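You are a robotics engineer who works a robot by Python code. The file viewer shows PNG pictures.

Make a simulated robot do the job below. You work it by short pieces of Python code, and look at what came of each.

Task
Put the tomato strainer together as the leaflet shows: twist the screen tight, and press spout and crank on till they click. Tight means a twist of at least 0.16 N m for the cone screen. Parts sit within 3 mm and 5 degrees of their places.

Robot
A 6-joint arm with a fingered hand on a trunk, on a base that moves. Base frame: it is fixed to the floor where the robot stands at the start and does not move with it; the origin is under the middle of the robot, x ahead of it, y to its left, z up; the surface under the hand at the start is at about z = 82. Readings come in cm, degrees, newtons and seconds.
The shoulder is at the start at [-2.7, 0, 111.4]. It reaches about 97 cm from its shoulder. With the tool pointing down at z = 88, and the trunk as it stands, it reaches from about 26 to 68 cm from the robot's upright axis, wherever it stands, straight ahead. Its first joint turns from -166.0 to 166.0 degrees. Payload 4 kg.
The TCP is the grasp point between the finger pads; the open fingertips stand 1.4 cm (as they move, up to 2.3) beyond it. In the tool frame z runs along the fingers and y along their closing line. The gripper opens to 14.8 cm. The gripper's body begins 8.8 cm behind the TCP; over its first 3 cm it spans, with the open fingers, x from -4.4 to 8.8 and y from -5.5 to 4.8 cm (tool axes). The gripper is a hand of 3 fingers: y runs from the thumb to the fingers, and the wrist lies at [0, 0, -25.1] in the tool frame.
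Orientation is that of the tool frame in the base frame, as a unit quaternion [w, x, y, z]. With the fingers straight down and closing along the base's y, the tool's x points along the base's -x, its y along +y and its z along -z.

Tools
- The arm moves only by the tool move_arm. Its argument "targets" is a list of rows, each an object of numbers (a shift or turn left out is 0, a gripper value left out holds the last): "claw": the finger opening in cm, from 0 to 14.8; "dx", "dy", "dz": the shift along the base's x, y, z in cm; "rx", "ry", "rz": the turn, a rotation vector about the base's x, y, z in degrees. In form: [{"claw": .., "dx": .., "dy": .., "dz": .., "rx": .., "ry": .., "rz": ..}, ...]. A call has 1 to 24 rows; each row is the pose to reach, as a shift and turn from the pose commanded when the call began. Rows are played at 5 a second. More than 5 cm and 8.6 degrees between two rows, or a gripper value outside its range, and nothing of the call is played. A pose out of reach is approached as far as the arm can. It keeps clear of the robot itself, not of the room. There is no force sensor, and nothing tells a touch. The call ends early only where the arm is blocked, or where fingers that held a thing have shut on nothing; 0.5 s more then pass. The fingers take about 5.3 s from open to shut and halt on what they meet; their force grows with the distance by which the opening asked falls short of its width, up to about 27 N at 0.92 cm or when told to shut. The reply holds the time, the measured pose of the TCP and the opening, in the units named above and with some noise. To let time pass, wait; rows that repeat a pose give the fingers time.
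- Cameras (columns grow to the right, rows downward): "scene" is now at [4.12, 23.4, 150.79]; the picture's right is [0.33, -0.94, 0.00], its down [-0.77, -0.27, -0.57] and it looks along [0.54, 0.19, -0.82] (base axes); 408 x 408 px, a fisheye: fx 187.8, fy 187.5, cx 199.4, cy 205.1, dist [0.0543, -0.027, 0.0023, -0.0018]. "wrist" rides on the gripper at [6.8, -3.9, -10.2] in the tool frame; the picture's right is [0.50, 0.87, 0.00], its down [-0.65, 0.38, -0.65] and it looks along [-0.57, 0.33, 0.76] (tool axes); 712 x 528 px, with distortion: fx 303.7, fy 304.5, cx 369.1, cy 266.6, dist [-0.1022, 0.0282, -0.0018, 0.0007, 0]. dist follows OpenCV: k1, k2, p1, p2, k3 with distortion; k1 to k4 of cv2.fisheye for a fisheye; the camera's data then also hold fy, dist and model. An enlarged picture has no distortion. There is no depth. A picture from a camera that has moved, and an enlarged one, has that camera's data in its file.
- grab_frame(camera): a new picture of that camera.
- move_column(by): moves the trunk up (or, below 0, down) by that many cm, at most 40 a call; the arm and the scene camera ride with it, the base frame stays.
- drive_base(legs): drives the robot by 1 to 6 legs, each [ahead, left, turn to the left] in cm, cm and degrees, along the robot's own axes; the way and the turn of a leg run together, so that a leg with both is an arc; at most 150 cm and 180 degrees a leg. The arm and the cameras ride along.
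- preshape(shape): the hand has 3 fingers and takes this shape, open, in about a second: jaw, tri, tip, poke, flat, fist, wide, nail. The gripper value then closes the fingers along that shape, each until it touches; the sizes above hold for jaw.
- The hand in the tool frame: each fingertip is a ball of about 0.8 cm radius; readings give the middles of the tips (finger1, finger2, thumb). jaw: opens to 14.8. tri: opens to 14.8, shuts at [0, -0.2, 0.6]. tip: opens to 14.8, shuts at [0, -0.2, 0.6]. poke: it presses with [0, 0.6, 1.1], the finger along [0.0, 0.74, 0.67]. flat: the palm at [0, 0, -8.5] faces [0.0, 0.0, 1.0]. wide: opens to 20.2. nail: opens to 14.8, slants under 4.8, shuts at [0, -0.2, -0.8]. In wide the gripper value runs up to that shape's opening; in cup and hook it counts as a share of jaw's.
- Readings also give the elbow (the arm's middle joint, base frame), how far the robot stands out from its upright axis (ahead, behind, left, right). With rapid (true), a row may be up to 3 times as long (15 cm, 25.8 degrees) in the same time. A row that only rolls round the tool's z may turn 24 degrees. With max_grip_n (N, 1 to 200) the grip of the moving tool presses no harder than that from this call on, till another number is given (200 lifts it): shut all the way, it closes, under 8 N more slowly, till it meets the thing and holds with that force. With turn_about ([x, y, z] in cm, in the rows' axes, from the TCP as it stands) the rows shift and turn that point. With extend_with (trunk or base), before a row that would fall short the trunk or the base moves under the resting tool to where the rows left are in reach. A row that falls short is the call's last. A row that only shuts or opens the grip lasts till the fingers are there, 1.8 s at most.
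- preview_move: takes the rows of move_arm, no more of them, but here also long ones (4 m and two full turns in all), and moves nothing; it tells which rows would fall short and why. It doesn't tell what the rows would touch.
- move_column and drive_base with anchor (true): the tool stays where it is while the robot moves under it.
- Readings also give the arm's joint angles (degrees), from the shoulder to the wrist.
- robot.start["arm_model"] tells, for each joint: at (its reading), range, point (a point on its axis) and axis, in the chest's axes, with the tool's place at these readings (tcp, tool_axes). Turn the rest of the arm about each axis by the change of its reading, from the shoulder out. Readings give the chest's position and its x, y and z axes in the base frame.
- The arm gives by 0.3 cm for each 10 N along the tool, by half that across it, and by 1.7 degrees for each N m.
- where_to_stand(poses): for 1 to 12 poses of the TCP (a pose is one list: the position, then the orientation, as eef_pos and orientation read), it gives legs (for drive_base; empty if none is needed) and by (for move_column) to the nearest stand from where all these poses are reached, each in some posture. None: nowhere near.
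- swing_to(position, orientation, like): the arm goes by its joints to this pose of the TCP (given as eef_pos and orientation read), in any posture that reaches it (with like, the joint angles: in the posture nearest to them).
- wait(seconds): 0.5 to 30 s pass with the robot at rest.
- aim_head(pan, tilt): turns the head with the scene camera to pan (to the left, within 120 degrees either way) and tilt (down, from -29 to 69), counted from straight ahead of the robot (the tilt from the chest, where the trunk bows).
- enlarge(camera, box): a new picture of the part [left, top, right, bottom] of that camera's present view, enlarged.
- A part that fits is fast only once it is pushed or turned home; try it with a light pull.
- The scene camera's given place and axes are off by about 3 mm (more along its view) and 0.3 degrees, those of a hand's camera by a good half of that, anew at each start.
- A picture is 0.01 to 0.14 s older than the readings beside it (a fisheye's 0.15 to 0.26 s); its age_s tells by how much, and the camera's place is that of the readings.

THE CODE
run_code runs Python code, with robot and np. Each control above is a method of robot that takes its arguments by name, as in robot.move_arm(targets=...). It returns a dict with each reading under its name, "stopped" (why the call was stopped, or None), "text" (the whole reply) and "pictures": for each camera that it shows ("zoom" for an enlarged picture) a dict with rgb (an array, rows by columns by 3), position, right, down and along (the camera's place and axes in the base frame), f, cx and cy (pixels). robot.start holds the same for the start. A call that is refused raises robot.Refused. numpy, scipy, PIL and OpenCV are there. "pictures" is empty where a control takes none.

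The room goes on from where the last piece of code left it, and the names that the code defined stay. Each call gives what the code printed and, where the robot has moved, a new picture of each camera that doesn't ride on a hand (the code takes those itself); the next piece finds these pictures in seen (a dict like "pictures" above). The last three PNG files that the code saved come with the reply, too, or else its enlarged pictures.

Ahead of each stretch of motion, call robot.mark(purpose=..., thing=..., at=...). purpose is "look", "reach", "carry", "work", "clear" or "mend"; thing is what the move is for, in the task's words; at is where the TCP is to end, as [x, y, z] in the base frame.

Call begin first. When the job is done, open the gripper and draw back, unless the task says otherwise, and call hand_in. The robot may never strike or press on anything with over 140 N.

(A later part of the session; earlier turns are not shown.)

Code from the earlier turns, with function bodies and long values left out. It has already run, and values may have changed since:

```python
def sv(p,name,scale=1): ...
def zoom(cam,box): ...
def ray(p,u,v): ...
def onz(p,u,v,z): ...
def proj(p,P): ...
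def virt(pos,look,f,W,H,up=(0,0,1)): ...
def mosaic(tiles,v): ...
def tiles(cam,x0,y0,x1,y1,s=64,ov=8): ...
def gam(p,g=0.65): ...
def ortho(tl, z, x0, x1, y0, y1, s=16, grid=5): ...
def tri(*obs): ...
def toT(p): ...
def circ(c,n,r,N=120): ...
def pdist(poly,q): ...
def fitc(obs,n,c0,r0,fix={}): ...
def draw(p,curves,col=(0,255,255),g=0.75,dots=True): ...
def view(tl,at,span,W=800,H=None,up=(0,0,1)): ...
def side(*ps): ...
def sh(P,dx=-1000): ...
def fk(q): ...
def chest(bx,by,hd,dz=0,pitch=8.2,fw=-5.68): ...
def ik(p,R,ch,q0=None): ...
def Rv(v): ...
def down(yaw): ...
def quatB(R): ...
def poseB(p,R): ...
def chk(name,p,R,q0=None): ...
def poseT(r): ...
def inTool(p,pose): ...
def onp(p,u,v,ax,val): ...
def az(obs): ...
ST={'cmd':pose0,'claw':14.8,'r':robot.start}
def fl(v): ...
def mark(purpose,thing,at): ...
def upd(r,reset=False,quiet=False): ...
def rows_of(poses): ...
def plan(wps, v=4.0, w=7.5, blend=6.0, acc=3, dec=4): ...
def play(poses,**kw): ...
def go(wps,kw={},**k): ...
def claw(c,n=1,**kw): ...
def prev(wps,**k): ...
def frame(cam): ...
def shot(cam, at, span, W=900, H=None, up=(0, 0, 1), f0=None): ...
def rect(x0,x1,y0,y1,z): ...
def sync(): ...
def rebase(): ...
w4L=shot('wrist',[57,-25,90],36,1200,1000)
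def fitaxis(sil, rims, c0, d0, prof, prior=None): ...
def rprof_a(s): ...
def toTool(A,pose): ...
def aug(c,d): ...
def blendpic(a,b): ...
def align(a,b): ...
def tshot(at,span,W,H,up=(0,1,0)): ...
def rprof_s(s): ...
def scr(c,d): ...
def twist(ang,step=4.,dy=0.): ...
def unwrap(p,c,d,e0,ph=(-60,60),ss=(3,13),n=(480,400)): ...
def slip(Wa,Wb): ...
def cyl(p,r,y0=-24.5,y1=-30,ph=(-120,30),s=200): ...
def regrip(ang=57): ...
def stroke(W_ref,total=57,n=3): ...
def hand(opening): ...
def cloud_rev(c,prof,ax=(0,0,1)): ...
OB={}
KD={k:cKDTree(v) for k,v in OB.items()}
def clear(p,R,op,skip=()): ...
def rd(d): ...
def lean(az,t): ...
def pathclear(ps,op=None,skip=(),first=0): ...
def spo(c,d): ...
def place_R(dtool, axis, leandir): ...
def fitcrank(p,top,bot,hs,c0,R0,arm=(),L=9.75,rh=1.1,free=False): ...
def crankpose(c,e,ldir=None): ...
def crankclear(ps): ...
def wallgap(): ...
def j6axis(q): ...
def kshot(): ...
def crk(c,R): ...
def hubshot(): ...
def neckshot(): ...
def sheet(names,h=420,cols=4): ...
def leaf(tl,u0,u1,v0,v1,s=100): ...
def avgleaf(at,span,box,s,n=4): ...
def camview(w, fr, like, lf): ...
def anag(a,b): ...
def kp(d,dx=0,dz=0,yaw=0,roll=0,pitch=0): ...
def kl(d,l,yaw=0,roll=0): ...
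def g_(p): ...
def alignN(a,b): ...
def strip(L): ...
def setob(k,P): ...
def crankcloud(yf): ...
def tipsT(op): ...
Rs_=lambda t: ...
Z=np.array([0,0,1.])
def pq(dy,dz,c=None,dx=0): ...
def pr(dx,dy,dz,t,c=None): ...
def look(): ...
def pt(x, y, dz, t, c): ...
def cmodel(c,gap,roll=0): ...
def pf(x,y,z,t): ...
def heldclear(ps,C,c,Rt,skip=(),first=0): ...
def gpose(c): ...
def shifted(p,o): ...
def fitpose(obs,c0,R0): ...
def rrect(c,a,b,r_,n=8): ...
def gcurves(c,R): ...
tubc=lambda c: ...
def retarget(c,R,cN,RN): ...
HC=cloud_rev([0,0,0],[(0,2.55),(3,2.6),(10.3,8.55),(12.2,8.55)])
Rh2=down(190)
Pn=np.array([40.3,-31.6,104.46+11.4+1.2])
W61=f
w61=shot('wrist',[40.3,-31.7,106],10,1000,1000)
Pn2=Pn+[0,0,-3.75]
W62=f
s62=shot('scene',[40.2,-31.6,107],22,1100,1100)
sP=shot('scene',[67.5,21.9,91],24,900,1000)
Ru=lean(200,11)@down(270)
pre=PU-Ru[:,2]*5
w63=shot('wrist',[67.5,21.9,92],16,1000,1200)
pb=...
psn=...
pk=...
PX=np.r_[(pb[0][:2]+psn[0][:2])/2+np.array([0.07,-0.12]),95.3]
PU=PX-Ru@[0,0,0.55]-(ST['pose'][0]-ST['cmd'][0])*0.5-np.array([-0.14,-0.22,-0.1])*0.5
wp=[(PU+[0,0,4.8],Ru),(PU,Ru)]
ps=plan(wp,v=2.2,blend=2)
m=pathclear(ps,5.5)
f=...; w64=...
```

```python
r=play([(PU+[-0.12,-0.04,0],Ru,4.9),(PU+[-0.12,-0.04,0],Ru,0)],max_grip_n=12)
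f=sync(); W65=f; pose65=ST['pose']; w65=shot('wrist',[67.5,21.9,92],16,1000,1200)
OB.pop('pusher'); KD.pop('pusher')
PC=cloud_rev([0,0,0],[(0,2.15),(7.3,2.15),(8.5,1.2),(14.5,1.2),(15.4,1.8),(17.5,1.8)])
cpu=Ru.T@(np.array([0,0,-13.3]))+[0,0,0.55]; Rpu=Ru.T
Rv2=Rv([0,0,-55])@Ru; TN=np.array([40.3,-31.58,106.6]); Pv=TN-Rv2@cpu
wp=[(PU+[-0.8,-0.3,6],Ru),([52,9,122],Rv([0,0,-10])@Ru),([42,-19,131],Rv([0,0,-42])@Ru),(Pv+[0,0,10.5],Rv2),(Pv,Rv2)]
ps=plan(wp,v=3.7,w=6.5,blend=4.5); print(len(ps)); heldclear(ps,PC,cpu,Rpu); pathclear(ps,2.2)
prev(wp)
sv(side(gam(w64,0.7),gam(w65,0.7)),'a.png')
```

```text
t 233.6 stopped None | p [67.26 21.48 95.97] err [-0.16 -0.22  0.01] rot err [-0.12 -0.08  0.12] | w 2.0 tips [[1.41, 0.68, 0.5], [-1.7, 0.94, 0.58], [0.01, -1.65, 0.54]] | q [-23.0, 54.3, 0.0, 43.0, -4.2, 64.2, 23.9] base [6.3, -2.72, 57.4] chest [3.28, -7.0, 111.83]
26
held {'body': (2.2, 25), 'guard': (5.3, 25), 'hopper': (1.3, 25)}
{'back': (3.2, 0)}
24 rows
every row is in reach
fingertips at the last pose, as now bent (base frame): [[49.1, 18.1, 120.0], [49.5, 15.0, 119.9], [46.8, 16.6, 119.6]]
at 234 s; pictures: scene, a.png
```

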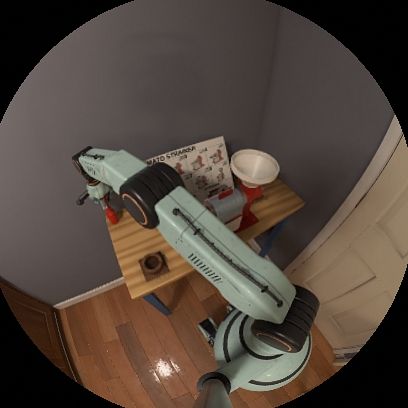

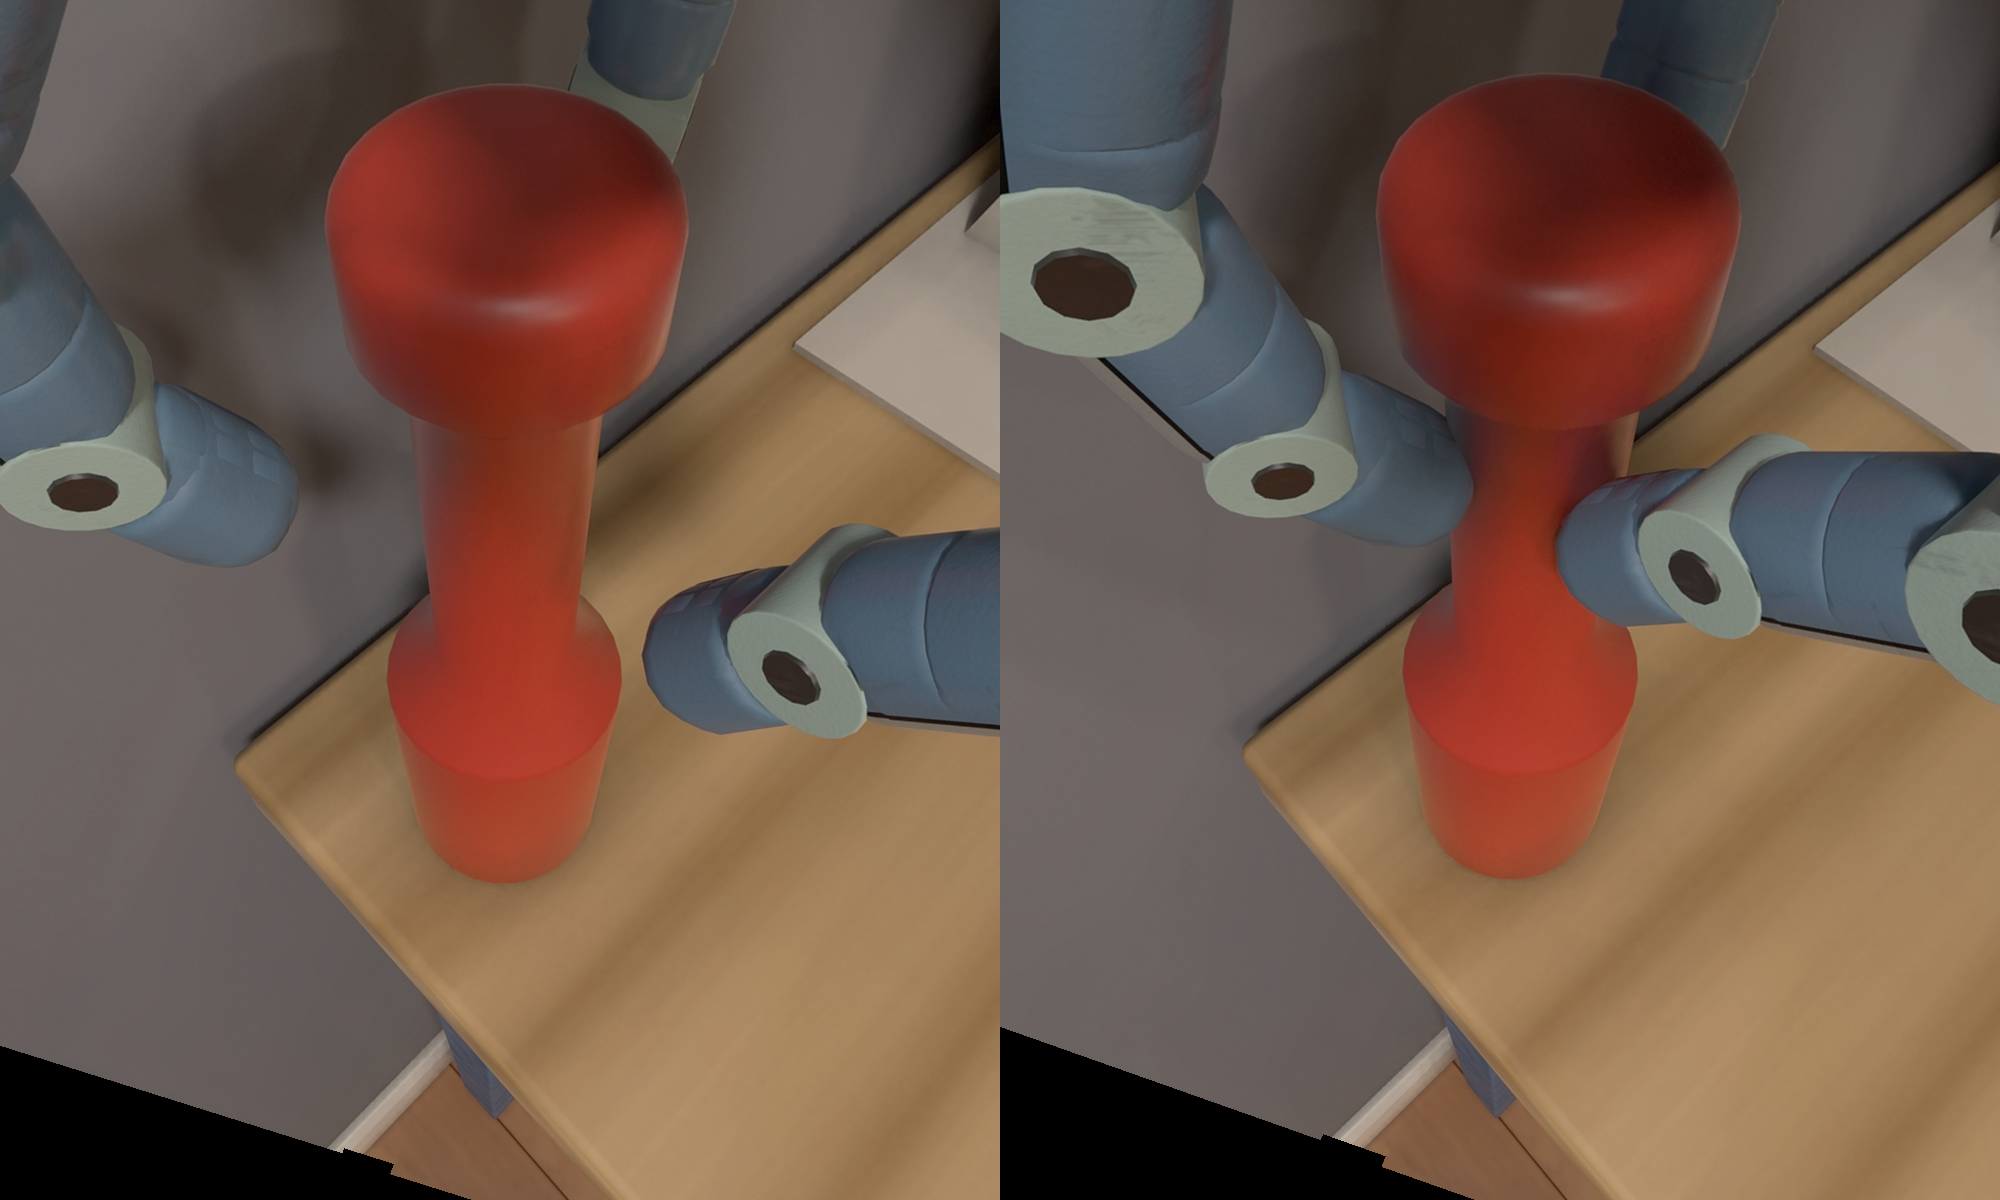

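```python
Pv2=Pv+[0,0,2.5]
wp=[(PU+[-0.8,-0.3,6],Ru),([52,9,122],Rv([0,0,-10])@Ru),([42,-18,131.5],Rv([0,0,-42])@Ru),(Pv+[0,0,10.8],Rv2),(Pv2,Rv2)]
ps=plan(wp,v=3.9,w=6.5,blend=4.5); print(len(ps)); heldclear(ps[:-3],PC,cpu,Rpu)
mark('carry','pusher',Pv2); r=play(ps)
f=sync(); W66=f; print(f['position']); w66=shot('wrist',[40.3,-31.6,117],17,1000,1200); s66=shot('scene',[40.2,-31.6,116],22,1000,1200)
sv(side(gam(w66,0.7),gam(s66,0.7)),'a.png'); k66=shot('wrist',[40.3,-31.6,107],9,900,900); sv(gam(k66,0.6),'b.png')
```

```text
24
held {'hopper': (3.6, 18)}
t 238.8 stopped None | p [ 40.13 -31.6  122.84] err [-0.08 -0.08 -0.1 ] rot err [-0.17  0.46 -0.06] | w 1.93 tips [[1.38, 0.79, 0.67], [-1.7, 0.94, 0.58], [0.0, -1.55, 0.57]] | q [34.9, 0.8, 0.0, 89.2, 4.5, 72.5, 20.1] base [6.3, -2.72, 57.4] chest [3.29, -6.99, 111.84]
[ 41.9  -23.34 132.76]
at 239 s; pictures: scene, a.png, b.png
```

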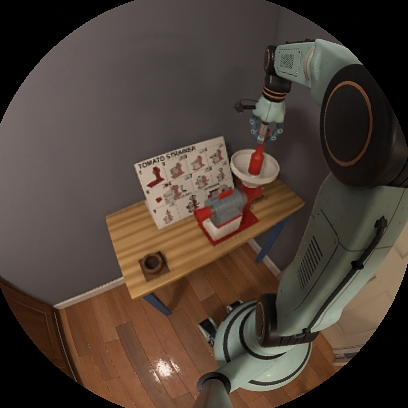

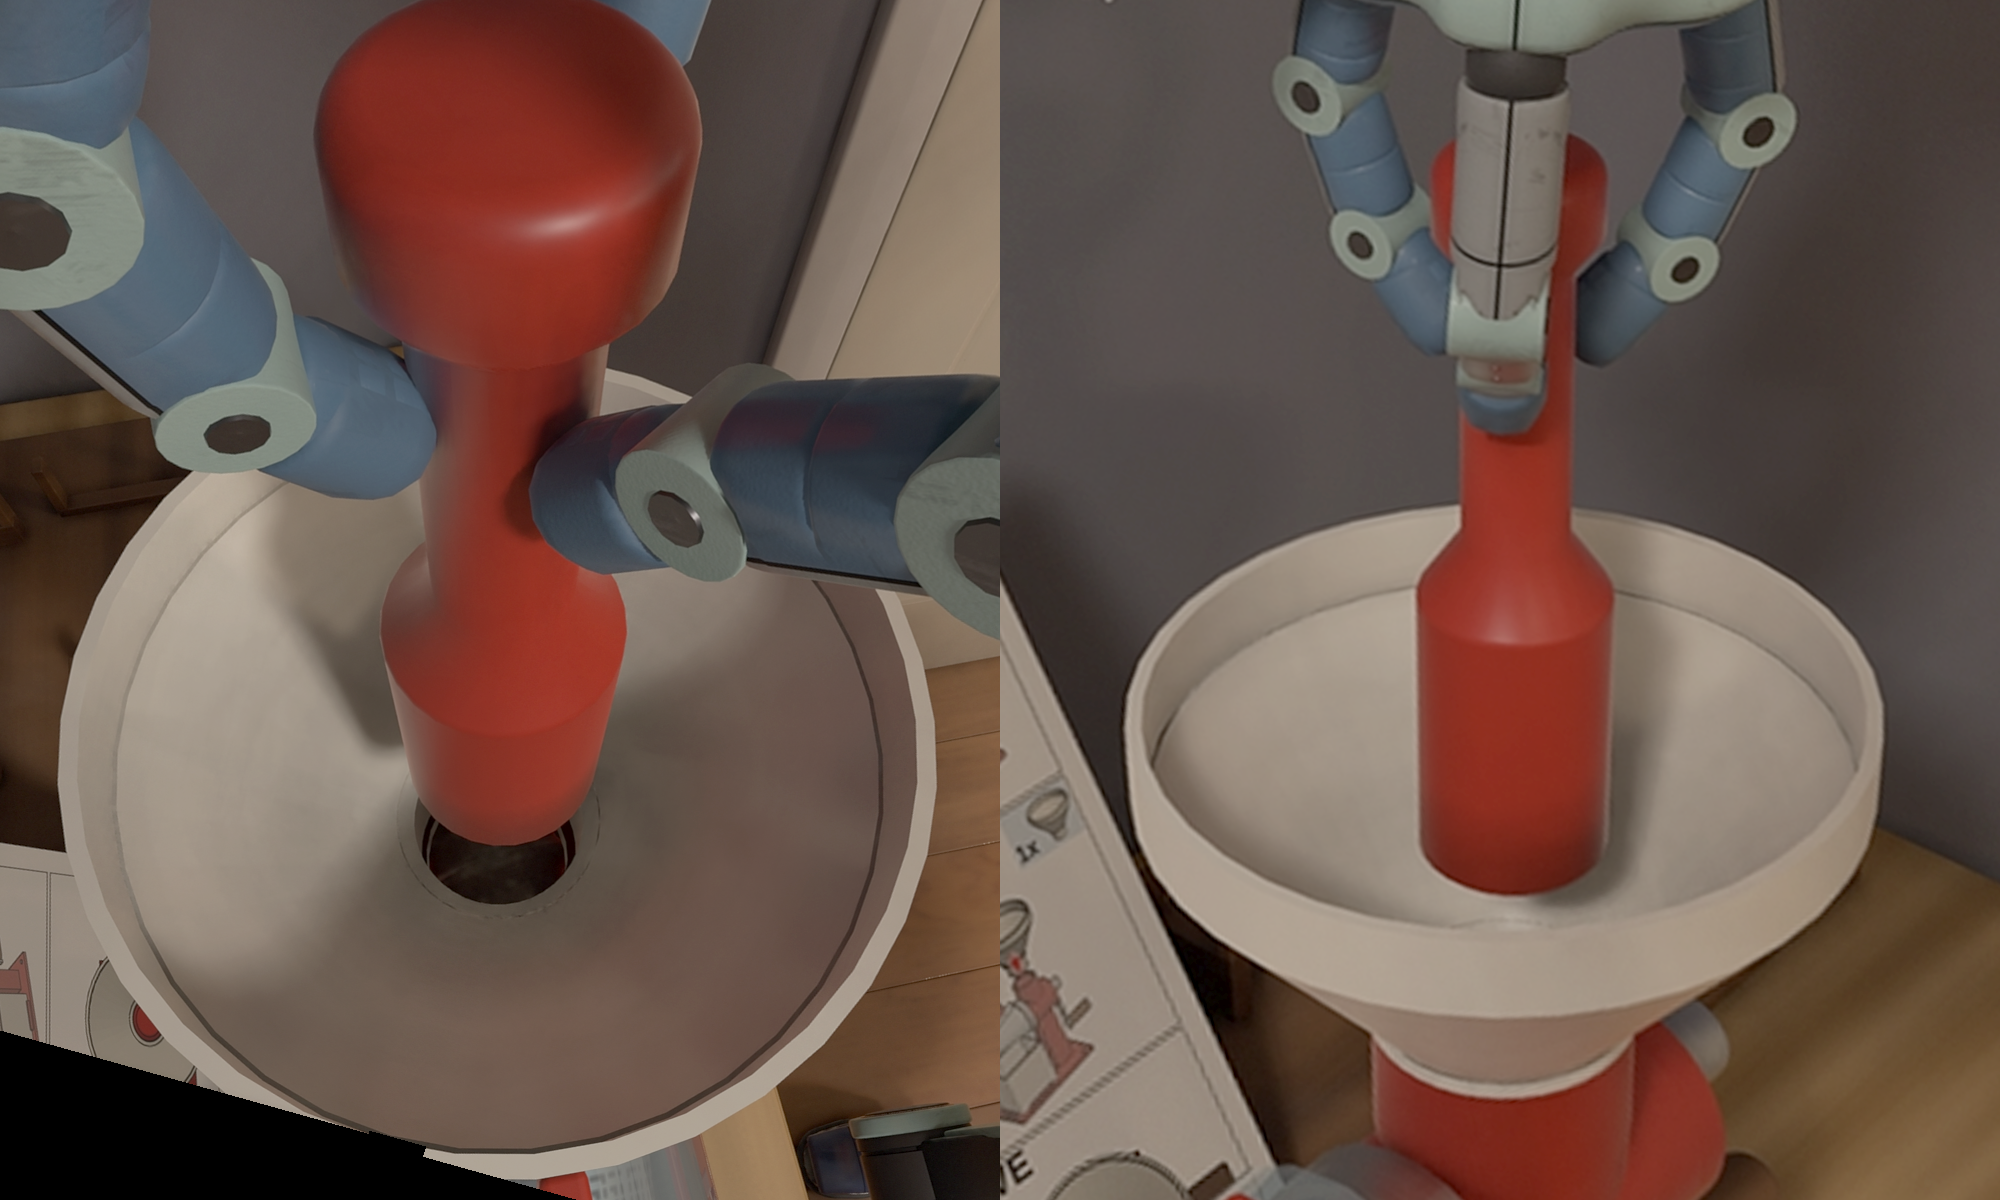

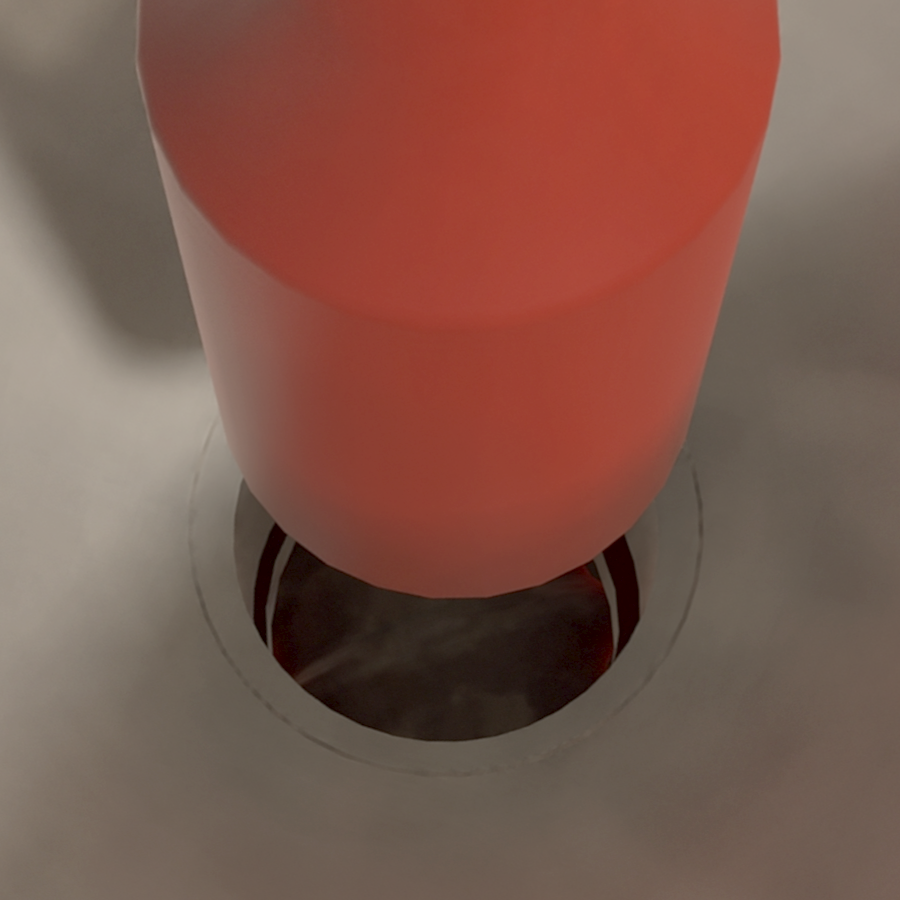

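```python
zb=ST['pose'][0][2]-(pose65[0][2]-82.15); print(zb)
b66=fitc([(k66,[(228,437),(248,487),(290,537),(350,577),(410,594),(460,598),(530,588),(590,560),(645,512),(683,448)])],Z,[40.3,-31.6,zb],2.13,fix={2:zb}); print(b66)
sh66=fitc([(w66,[(381,625),(390,590),(420,551),(388,665),(420,708),(460,729),(505,736),(550,728),(595,700),(620,660),(626,620),(612,578)])],Z,[40.3,-31.6,zb+7.2],2.13,fix={2:zb+7.1}); print(sh66)
t66=fitc([(k66,[(240,490),(233,540),(243,600),(275,660),(330,711),(390,736),(445,742),(510,733),(570,703),(617,660),(648,600)])],Z,[40.3,-31.6,104.8],2.32,fix={2:104.75}); print(t66)
print('rim',fitc([(w66,[(58,770),(75,655),(130,545),(185,480),(75,880),(140,1015),(260,1125),(520,1178),(660,1145),(775,1085),(880,965),(930,835),(936,740),(900,600)])],Z,[40.3,-31.6,114.1],8.55,fix={3:8.55}))
for nm,q in [('neck',(502,1100)),('rim',(504,720)),('pbot',(514,840)),('psh',(516,600)),('knob',(520,180))]:
    o,d=ray(s66,*q); n=np.cross(d,Z); n/=np.linalg.norm(n); print(nm,round(float((o-[40.2,-31.6,0])@n),2),n)
```

```text
109.14615748177161
(array([ 40.22, -31.69, 109.15,   2.22]), 0.9084983761317328)
(array([ 40.24, -31.54, 116.25,   2.14]), 0.8233744266806177)
(array([ 40.38, -31.39, 104.75,   2.28]), 0.5064057220330348)
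rim (array([ 40.39, -31.46, 113.52,   8.55]), 2.9667803381710365)
neck 0.06 [-0.77 -0.63  0.  ]
rim 0.1 [-0.77 -0.63  0.  ]
pbot 0.34 [-0.78 -0.63  0.  ]
psh 0.36 [-0.78 -0.63  0.  ]
knob 0.41 [-0.78 -0.63  0.  ]
at 239 s; pictures: none, as the robot has not moved
```

```python
Pw=Pv2+[0.15,0.24,-3.6]; mark('carry','pusher',Pw); go([(Pw,Rv2)],v=1.3)
f=sync(); W67=f; k67=shot('wrist',[40.3,-31.5,105],8,900,900); s67=shot('scene',[40.2,-31.6,112],22,1000,900); zb=ST['pose'][0][2]-(pose65[0][2]-82.15); print(zb)
sv(side(gam(k67,0.6),gam(s67,0.7)),'a.png')
```

```text
6 rows
t 240.2 stopped None | p [ 40.34 -31.38 119.33] err [-0.03 -0.1  -0.01] rot err [-0.17  0.46 -0.06] | w 1.93 tips [[1.38, 0.79, 0.67], [-1.7, 0.94, 0.58], [0.0, -1.55, 0.57]] | q [34.1, 1.2, 0.0, 94.7, 4.3, 66.6, 20.4] base [6.3, -2.72, 57.4] chest [3.29, -6.99, 111.83]
105.55719206259782
at 240 s; pictures: scene, a.png
```

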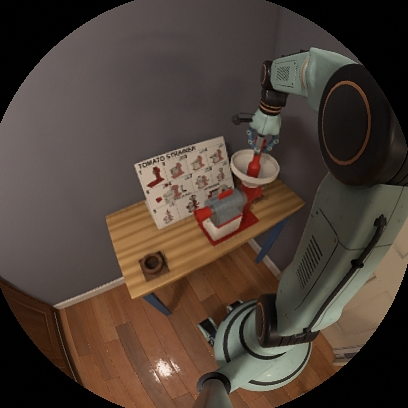

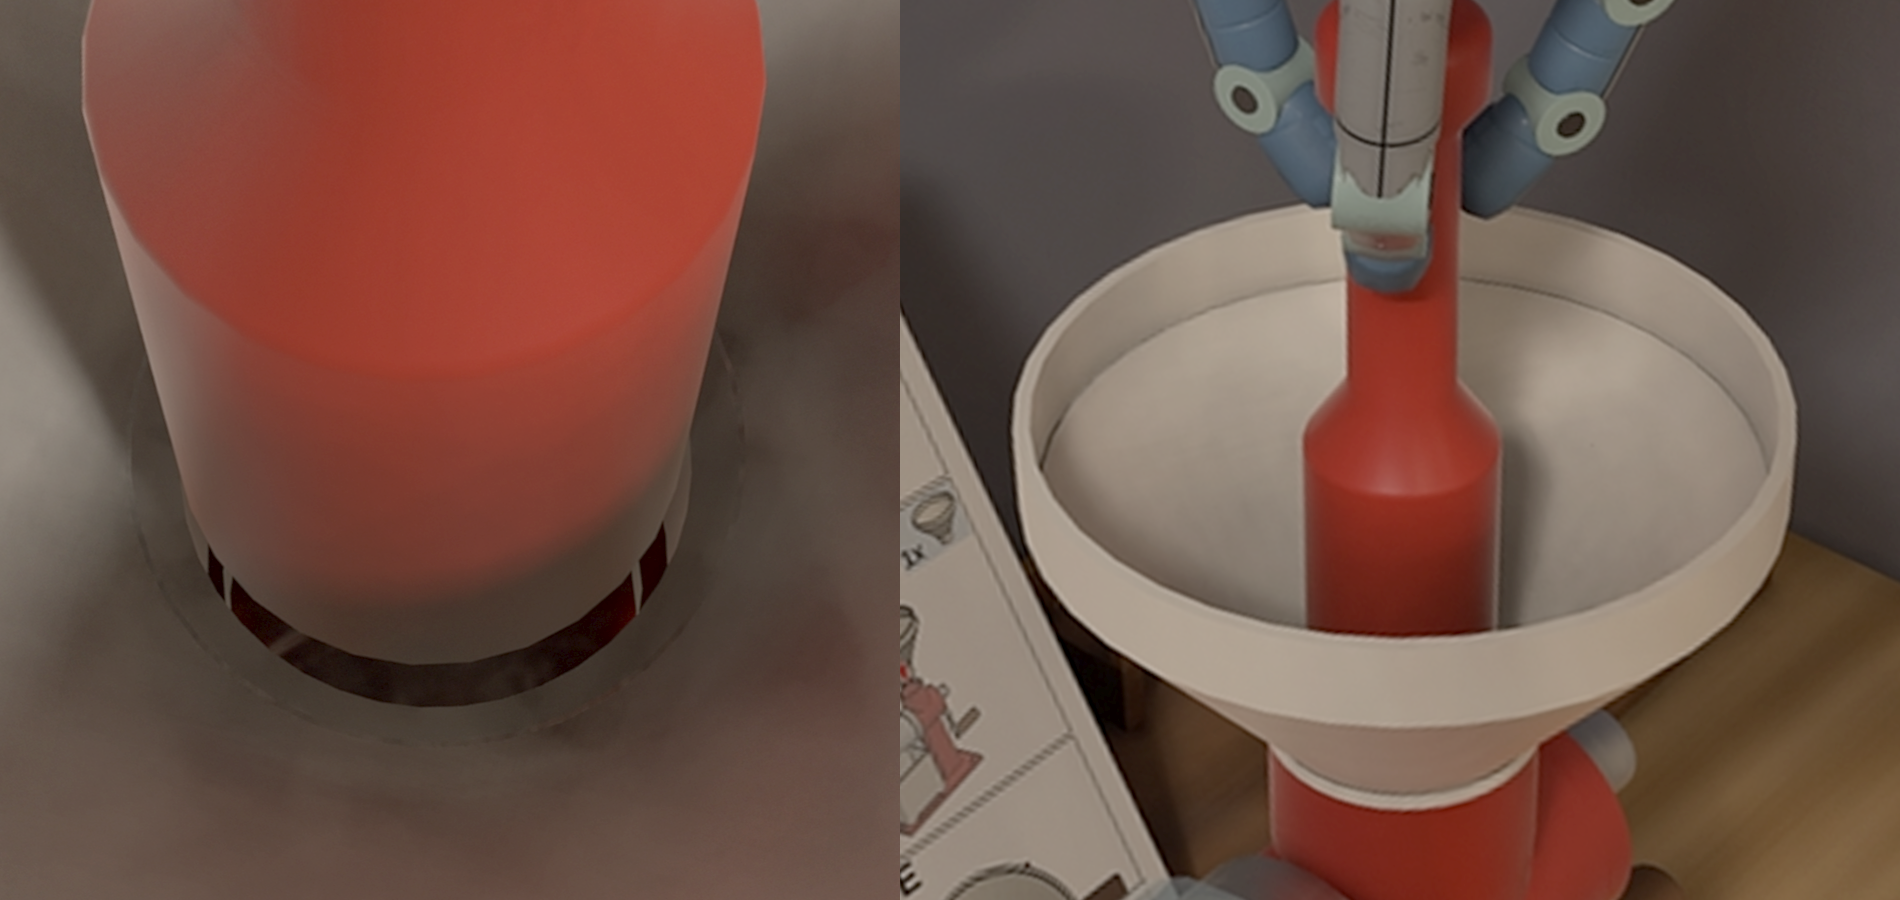

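```python
Px=Pw+[-0.03,0,-4.1]; mark('carry','pusher',Px)
r=play([(Pw+[-0.03,0,-z],Rv2,None) for z in (0.35,0.85,1.5,2.3,3.1,3.7,4.1)])
f=sync(); W68=f; print('cam err',ST['pose'][0]-ST['cmd'][0]); s68=shot('scene',[40.2,-31.6,112],22,1000,900)
sv(blendpic(W67,W68),'a.png',2); sv(gam(s68,0.7),'b.png')
```

```text
t 242.1 stopped None | p [ 40.25 -31.4  115.17] err [-0.08 -0.12 -0.07] rot err [-0.17  0.46 -0.06] | w 1.93 tips [[1.38, 0.79, 0.67], [-1.7, 0.94, 0.58], [0.0, -1.55, 0.57]] | q [33.6, 2.3, 0.0, 100.2, 4.5, 59.9, 20.3] base [6.3, -2.72, 57.4] chest [3.28, -7.0, 111.83]
cam err [-0.05 -0.23 -0.15]
at 242 s; pictures: scene, a.png, b.png
```

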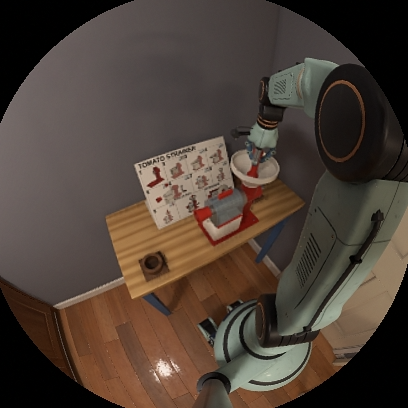

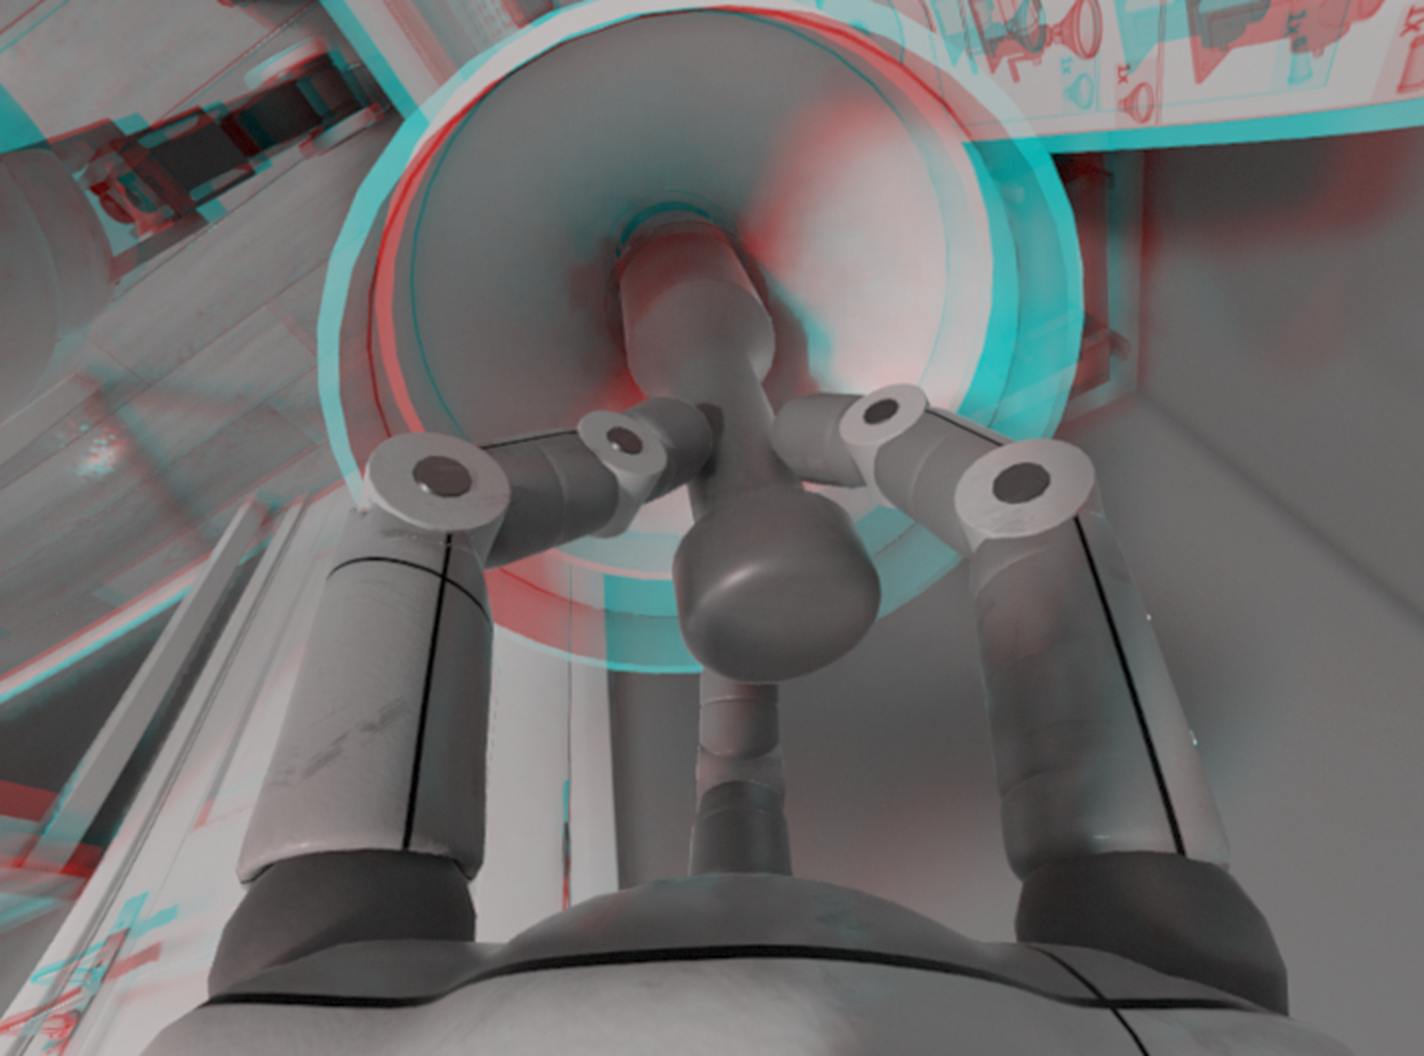

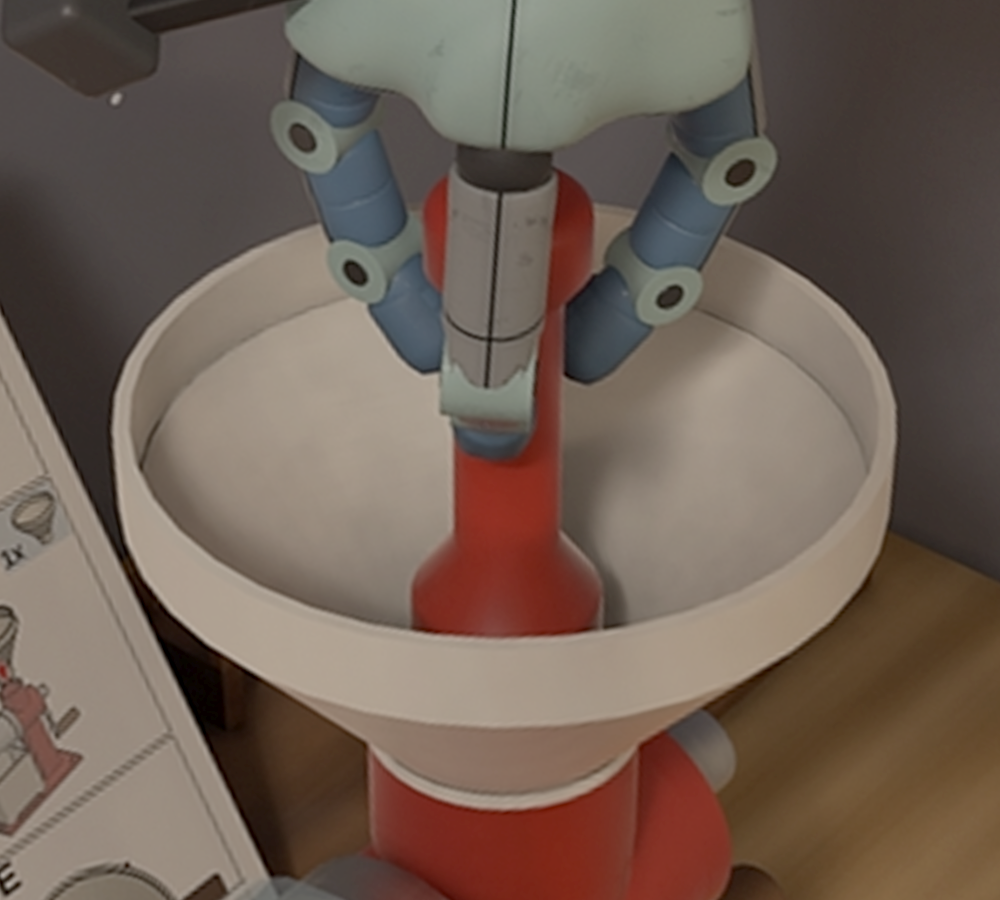

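```python
Px=Px+[0,0,-0.5]; mark('carry','pusher',Px)
r=play([(Px+[0,0,0.2],Rv2,None),(Px,Rv2,None)])
f=sync(); W69=f; print('cam err',ST['pose'][0]-ST['cmd'][0]); s69=shot('scene',[40.2,-31.6,112],22,1000,900)
sv(blendpic(W68,W69),'a.png',2); sv(anag(s68,s69),'b.png')
```

```text
t 242.9 stopped None | p [ 40.26 -31.45 114.65] err [-0.07 -0.17 -0.09] rot err [-0.17  0.46 -0.06] | w 1.93 tips [[1.38, 0.79, 0.67], [-1.7, 0.94, 0.58], [0.0, -1.55, 0.57]] | q [33.7, 2.4, 0.0, 100.9, 4.6, 59.2, 20.1] base [6.3, -2.72, 57.4] chest [3.28, -7.0, 111.83]
cam err [-0.13 -0.24 -0.1 ]
at 243 s; pictures: scene, a.png, b.png
```

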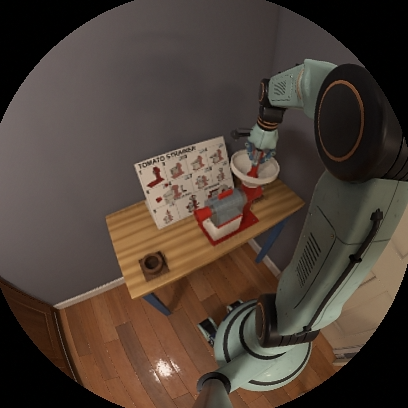

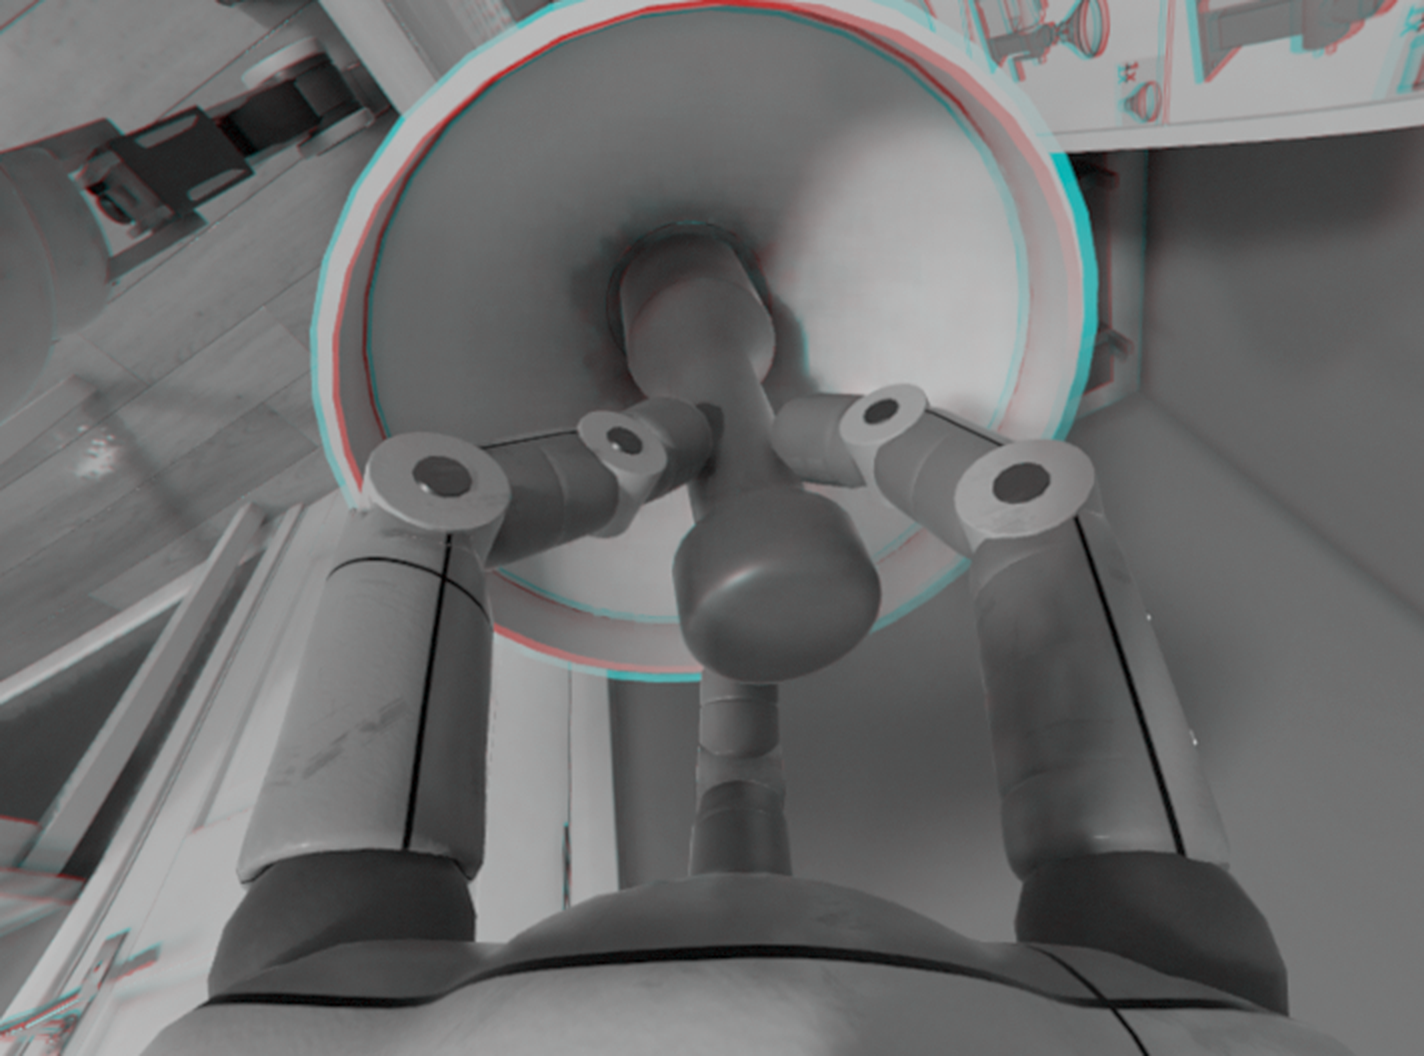

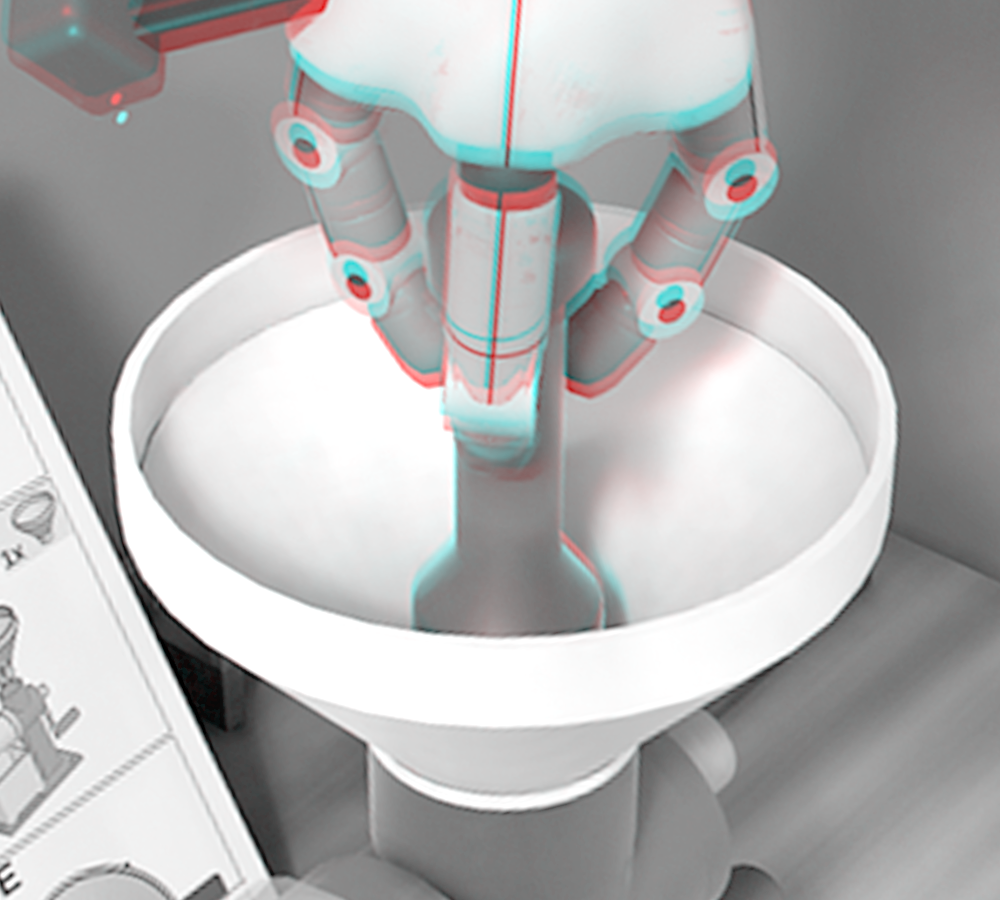

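```python
Px=Px+[0,0,-0.15]; mark('clear','pusher',Px+[0,0,10])
r=play([(Px,Rv2,None),(Px,Rv2,5.8)])
f=sync(); W70=f
go([(Px+[0,0,10],Rv2,7.5)],v=3)
f=sync(); w71=shot('wrist',[40.3,-31.6,112],24,1100,1100); s71=shot('scene',[40.2,-28,102],44,1300,1400)
sv(blendpic(W69,W70),'a.png',2); sv(gam(w71,0.7),'b.png'); sv(gam(s71,0.7),'c.png')
```

```text
t 244.1 stopped None | p [ 40.2  -31.32 114.53] err [-0.13 -0.04 -0.06] rot err [-0.17  0.46 -0.06] | w 5.92 tips [[3.19, 1.8, 0.58], [-3.17, 1.89, 0.62], [-0.03, -3.71, 0.57]] | q [33.7, 2.5, 0.0, 101.1, 4.5, 58.9, 20.2] base [6.3, -2.72, 57.4] chest [3.28, -7.0, 111.83]
6 rows
t 245.8 stopped None | p [ 40.3  -31.48 124.5 ] err [-0.03 -0.2  -0.09] rot err [-0.08  0.33 -0.05] | w 7.42 tips [[3.82, 2.28, 0.64], [-3.84, 2.22, 0.56], [-0.01, -4.52, 0.64]] | q [34.9, 1.0, 0.0, 86.3, 4.4, 75.2, 20.3] base [6.3, -2.72, 57.4] chest [3.29, -7.0, 111.83]
at 246 s; pictures: scene, a.png, b.png, c.png
```

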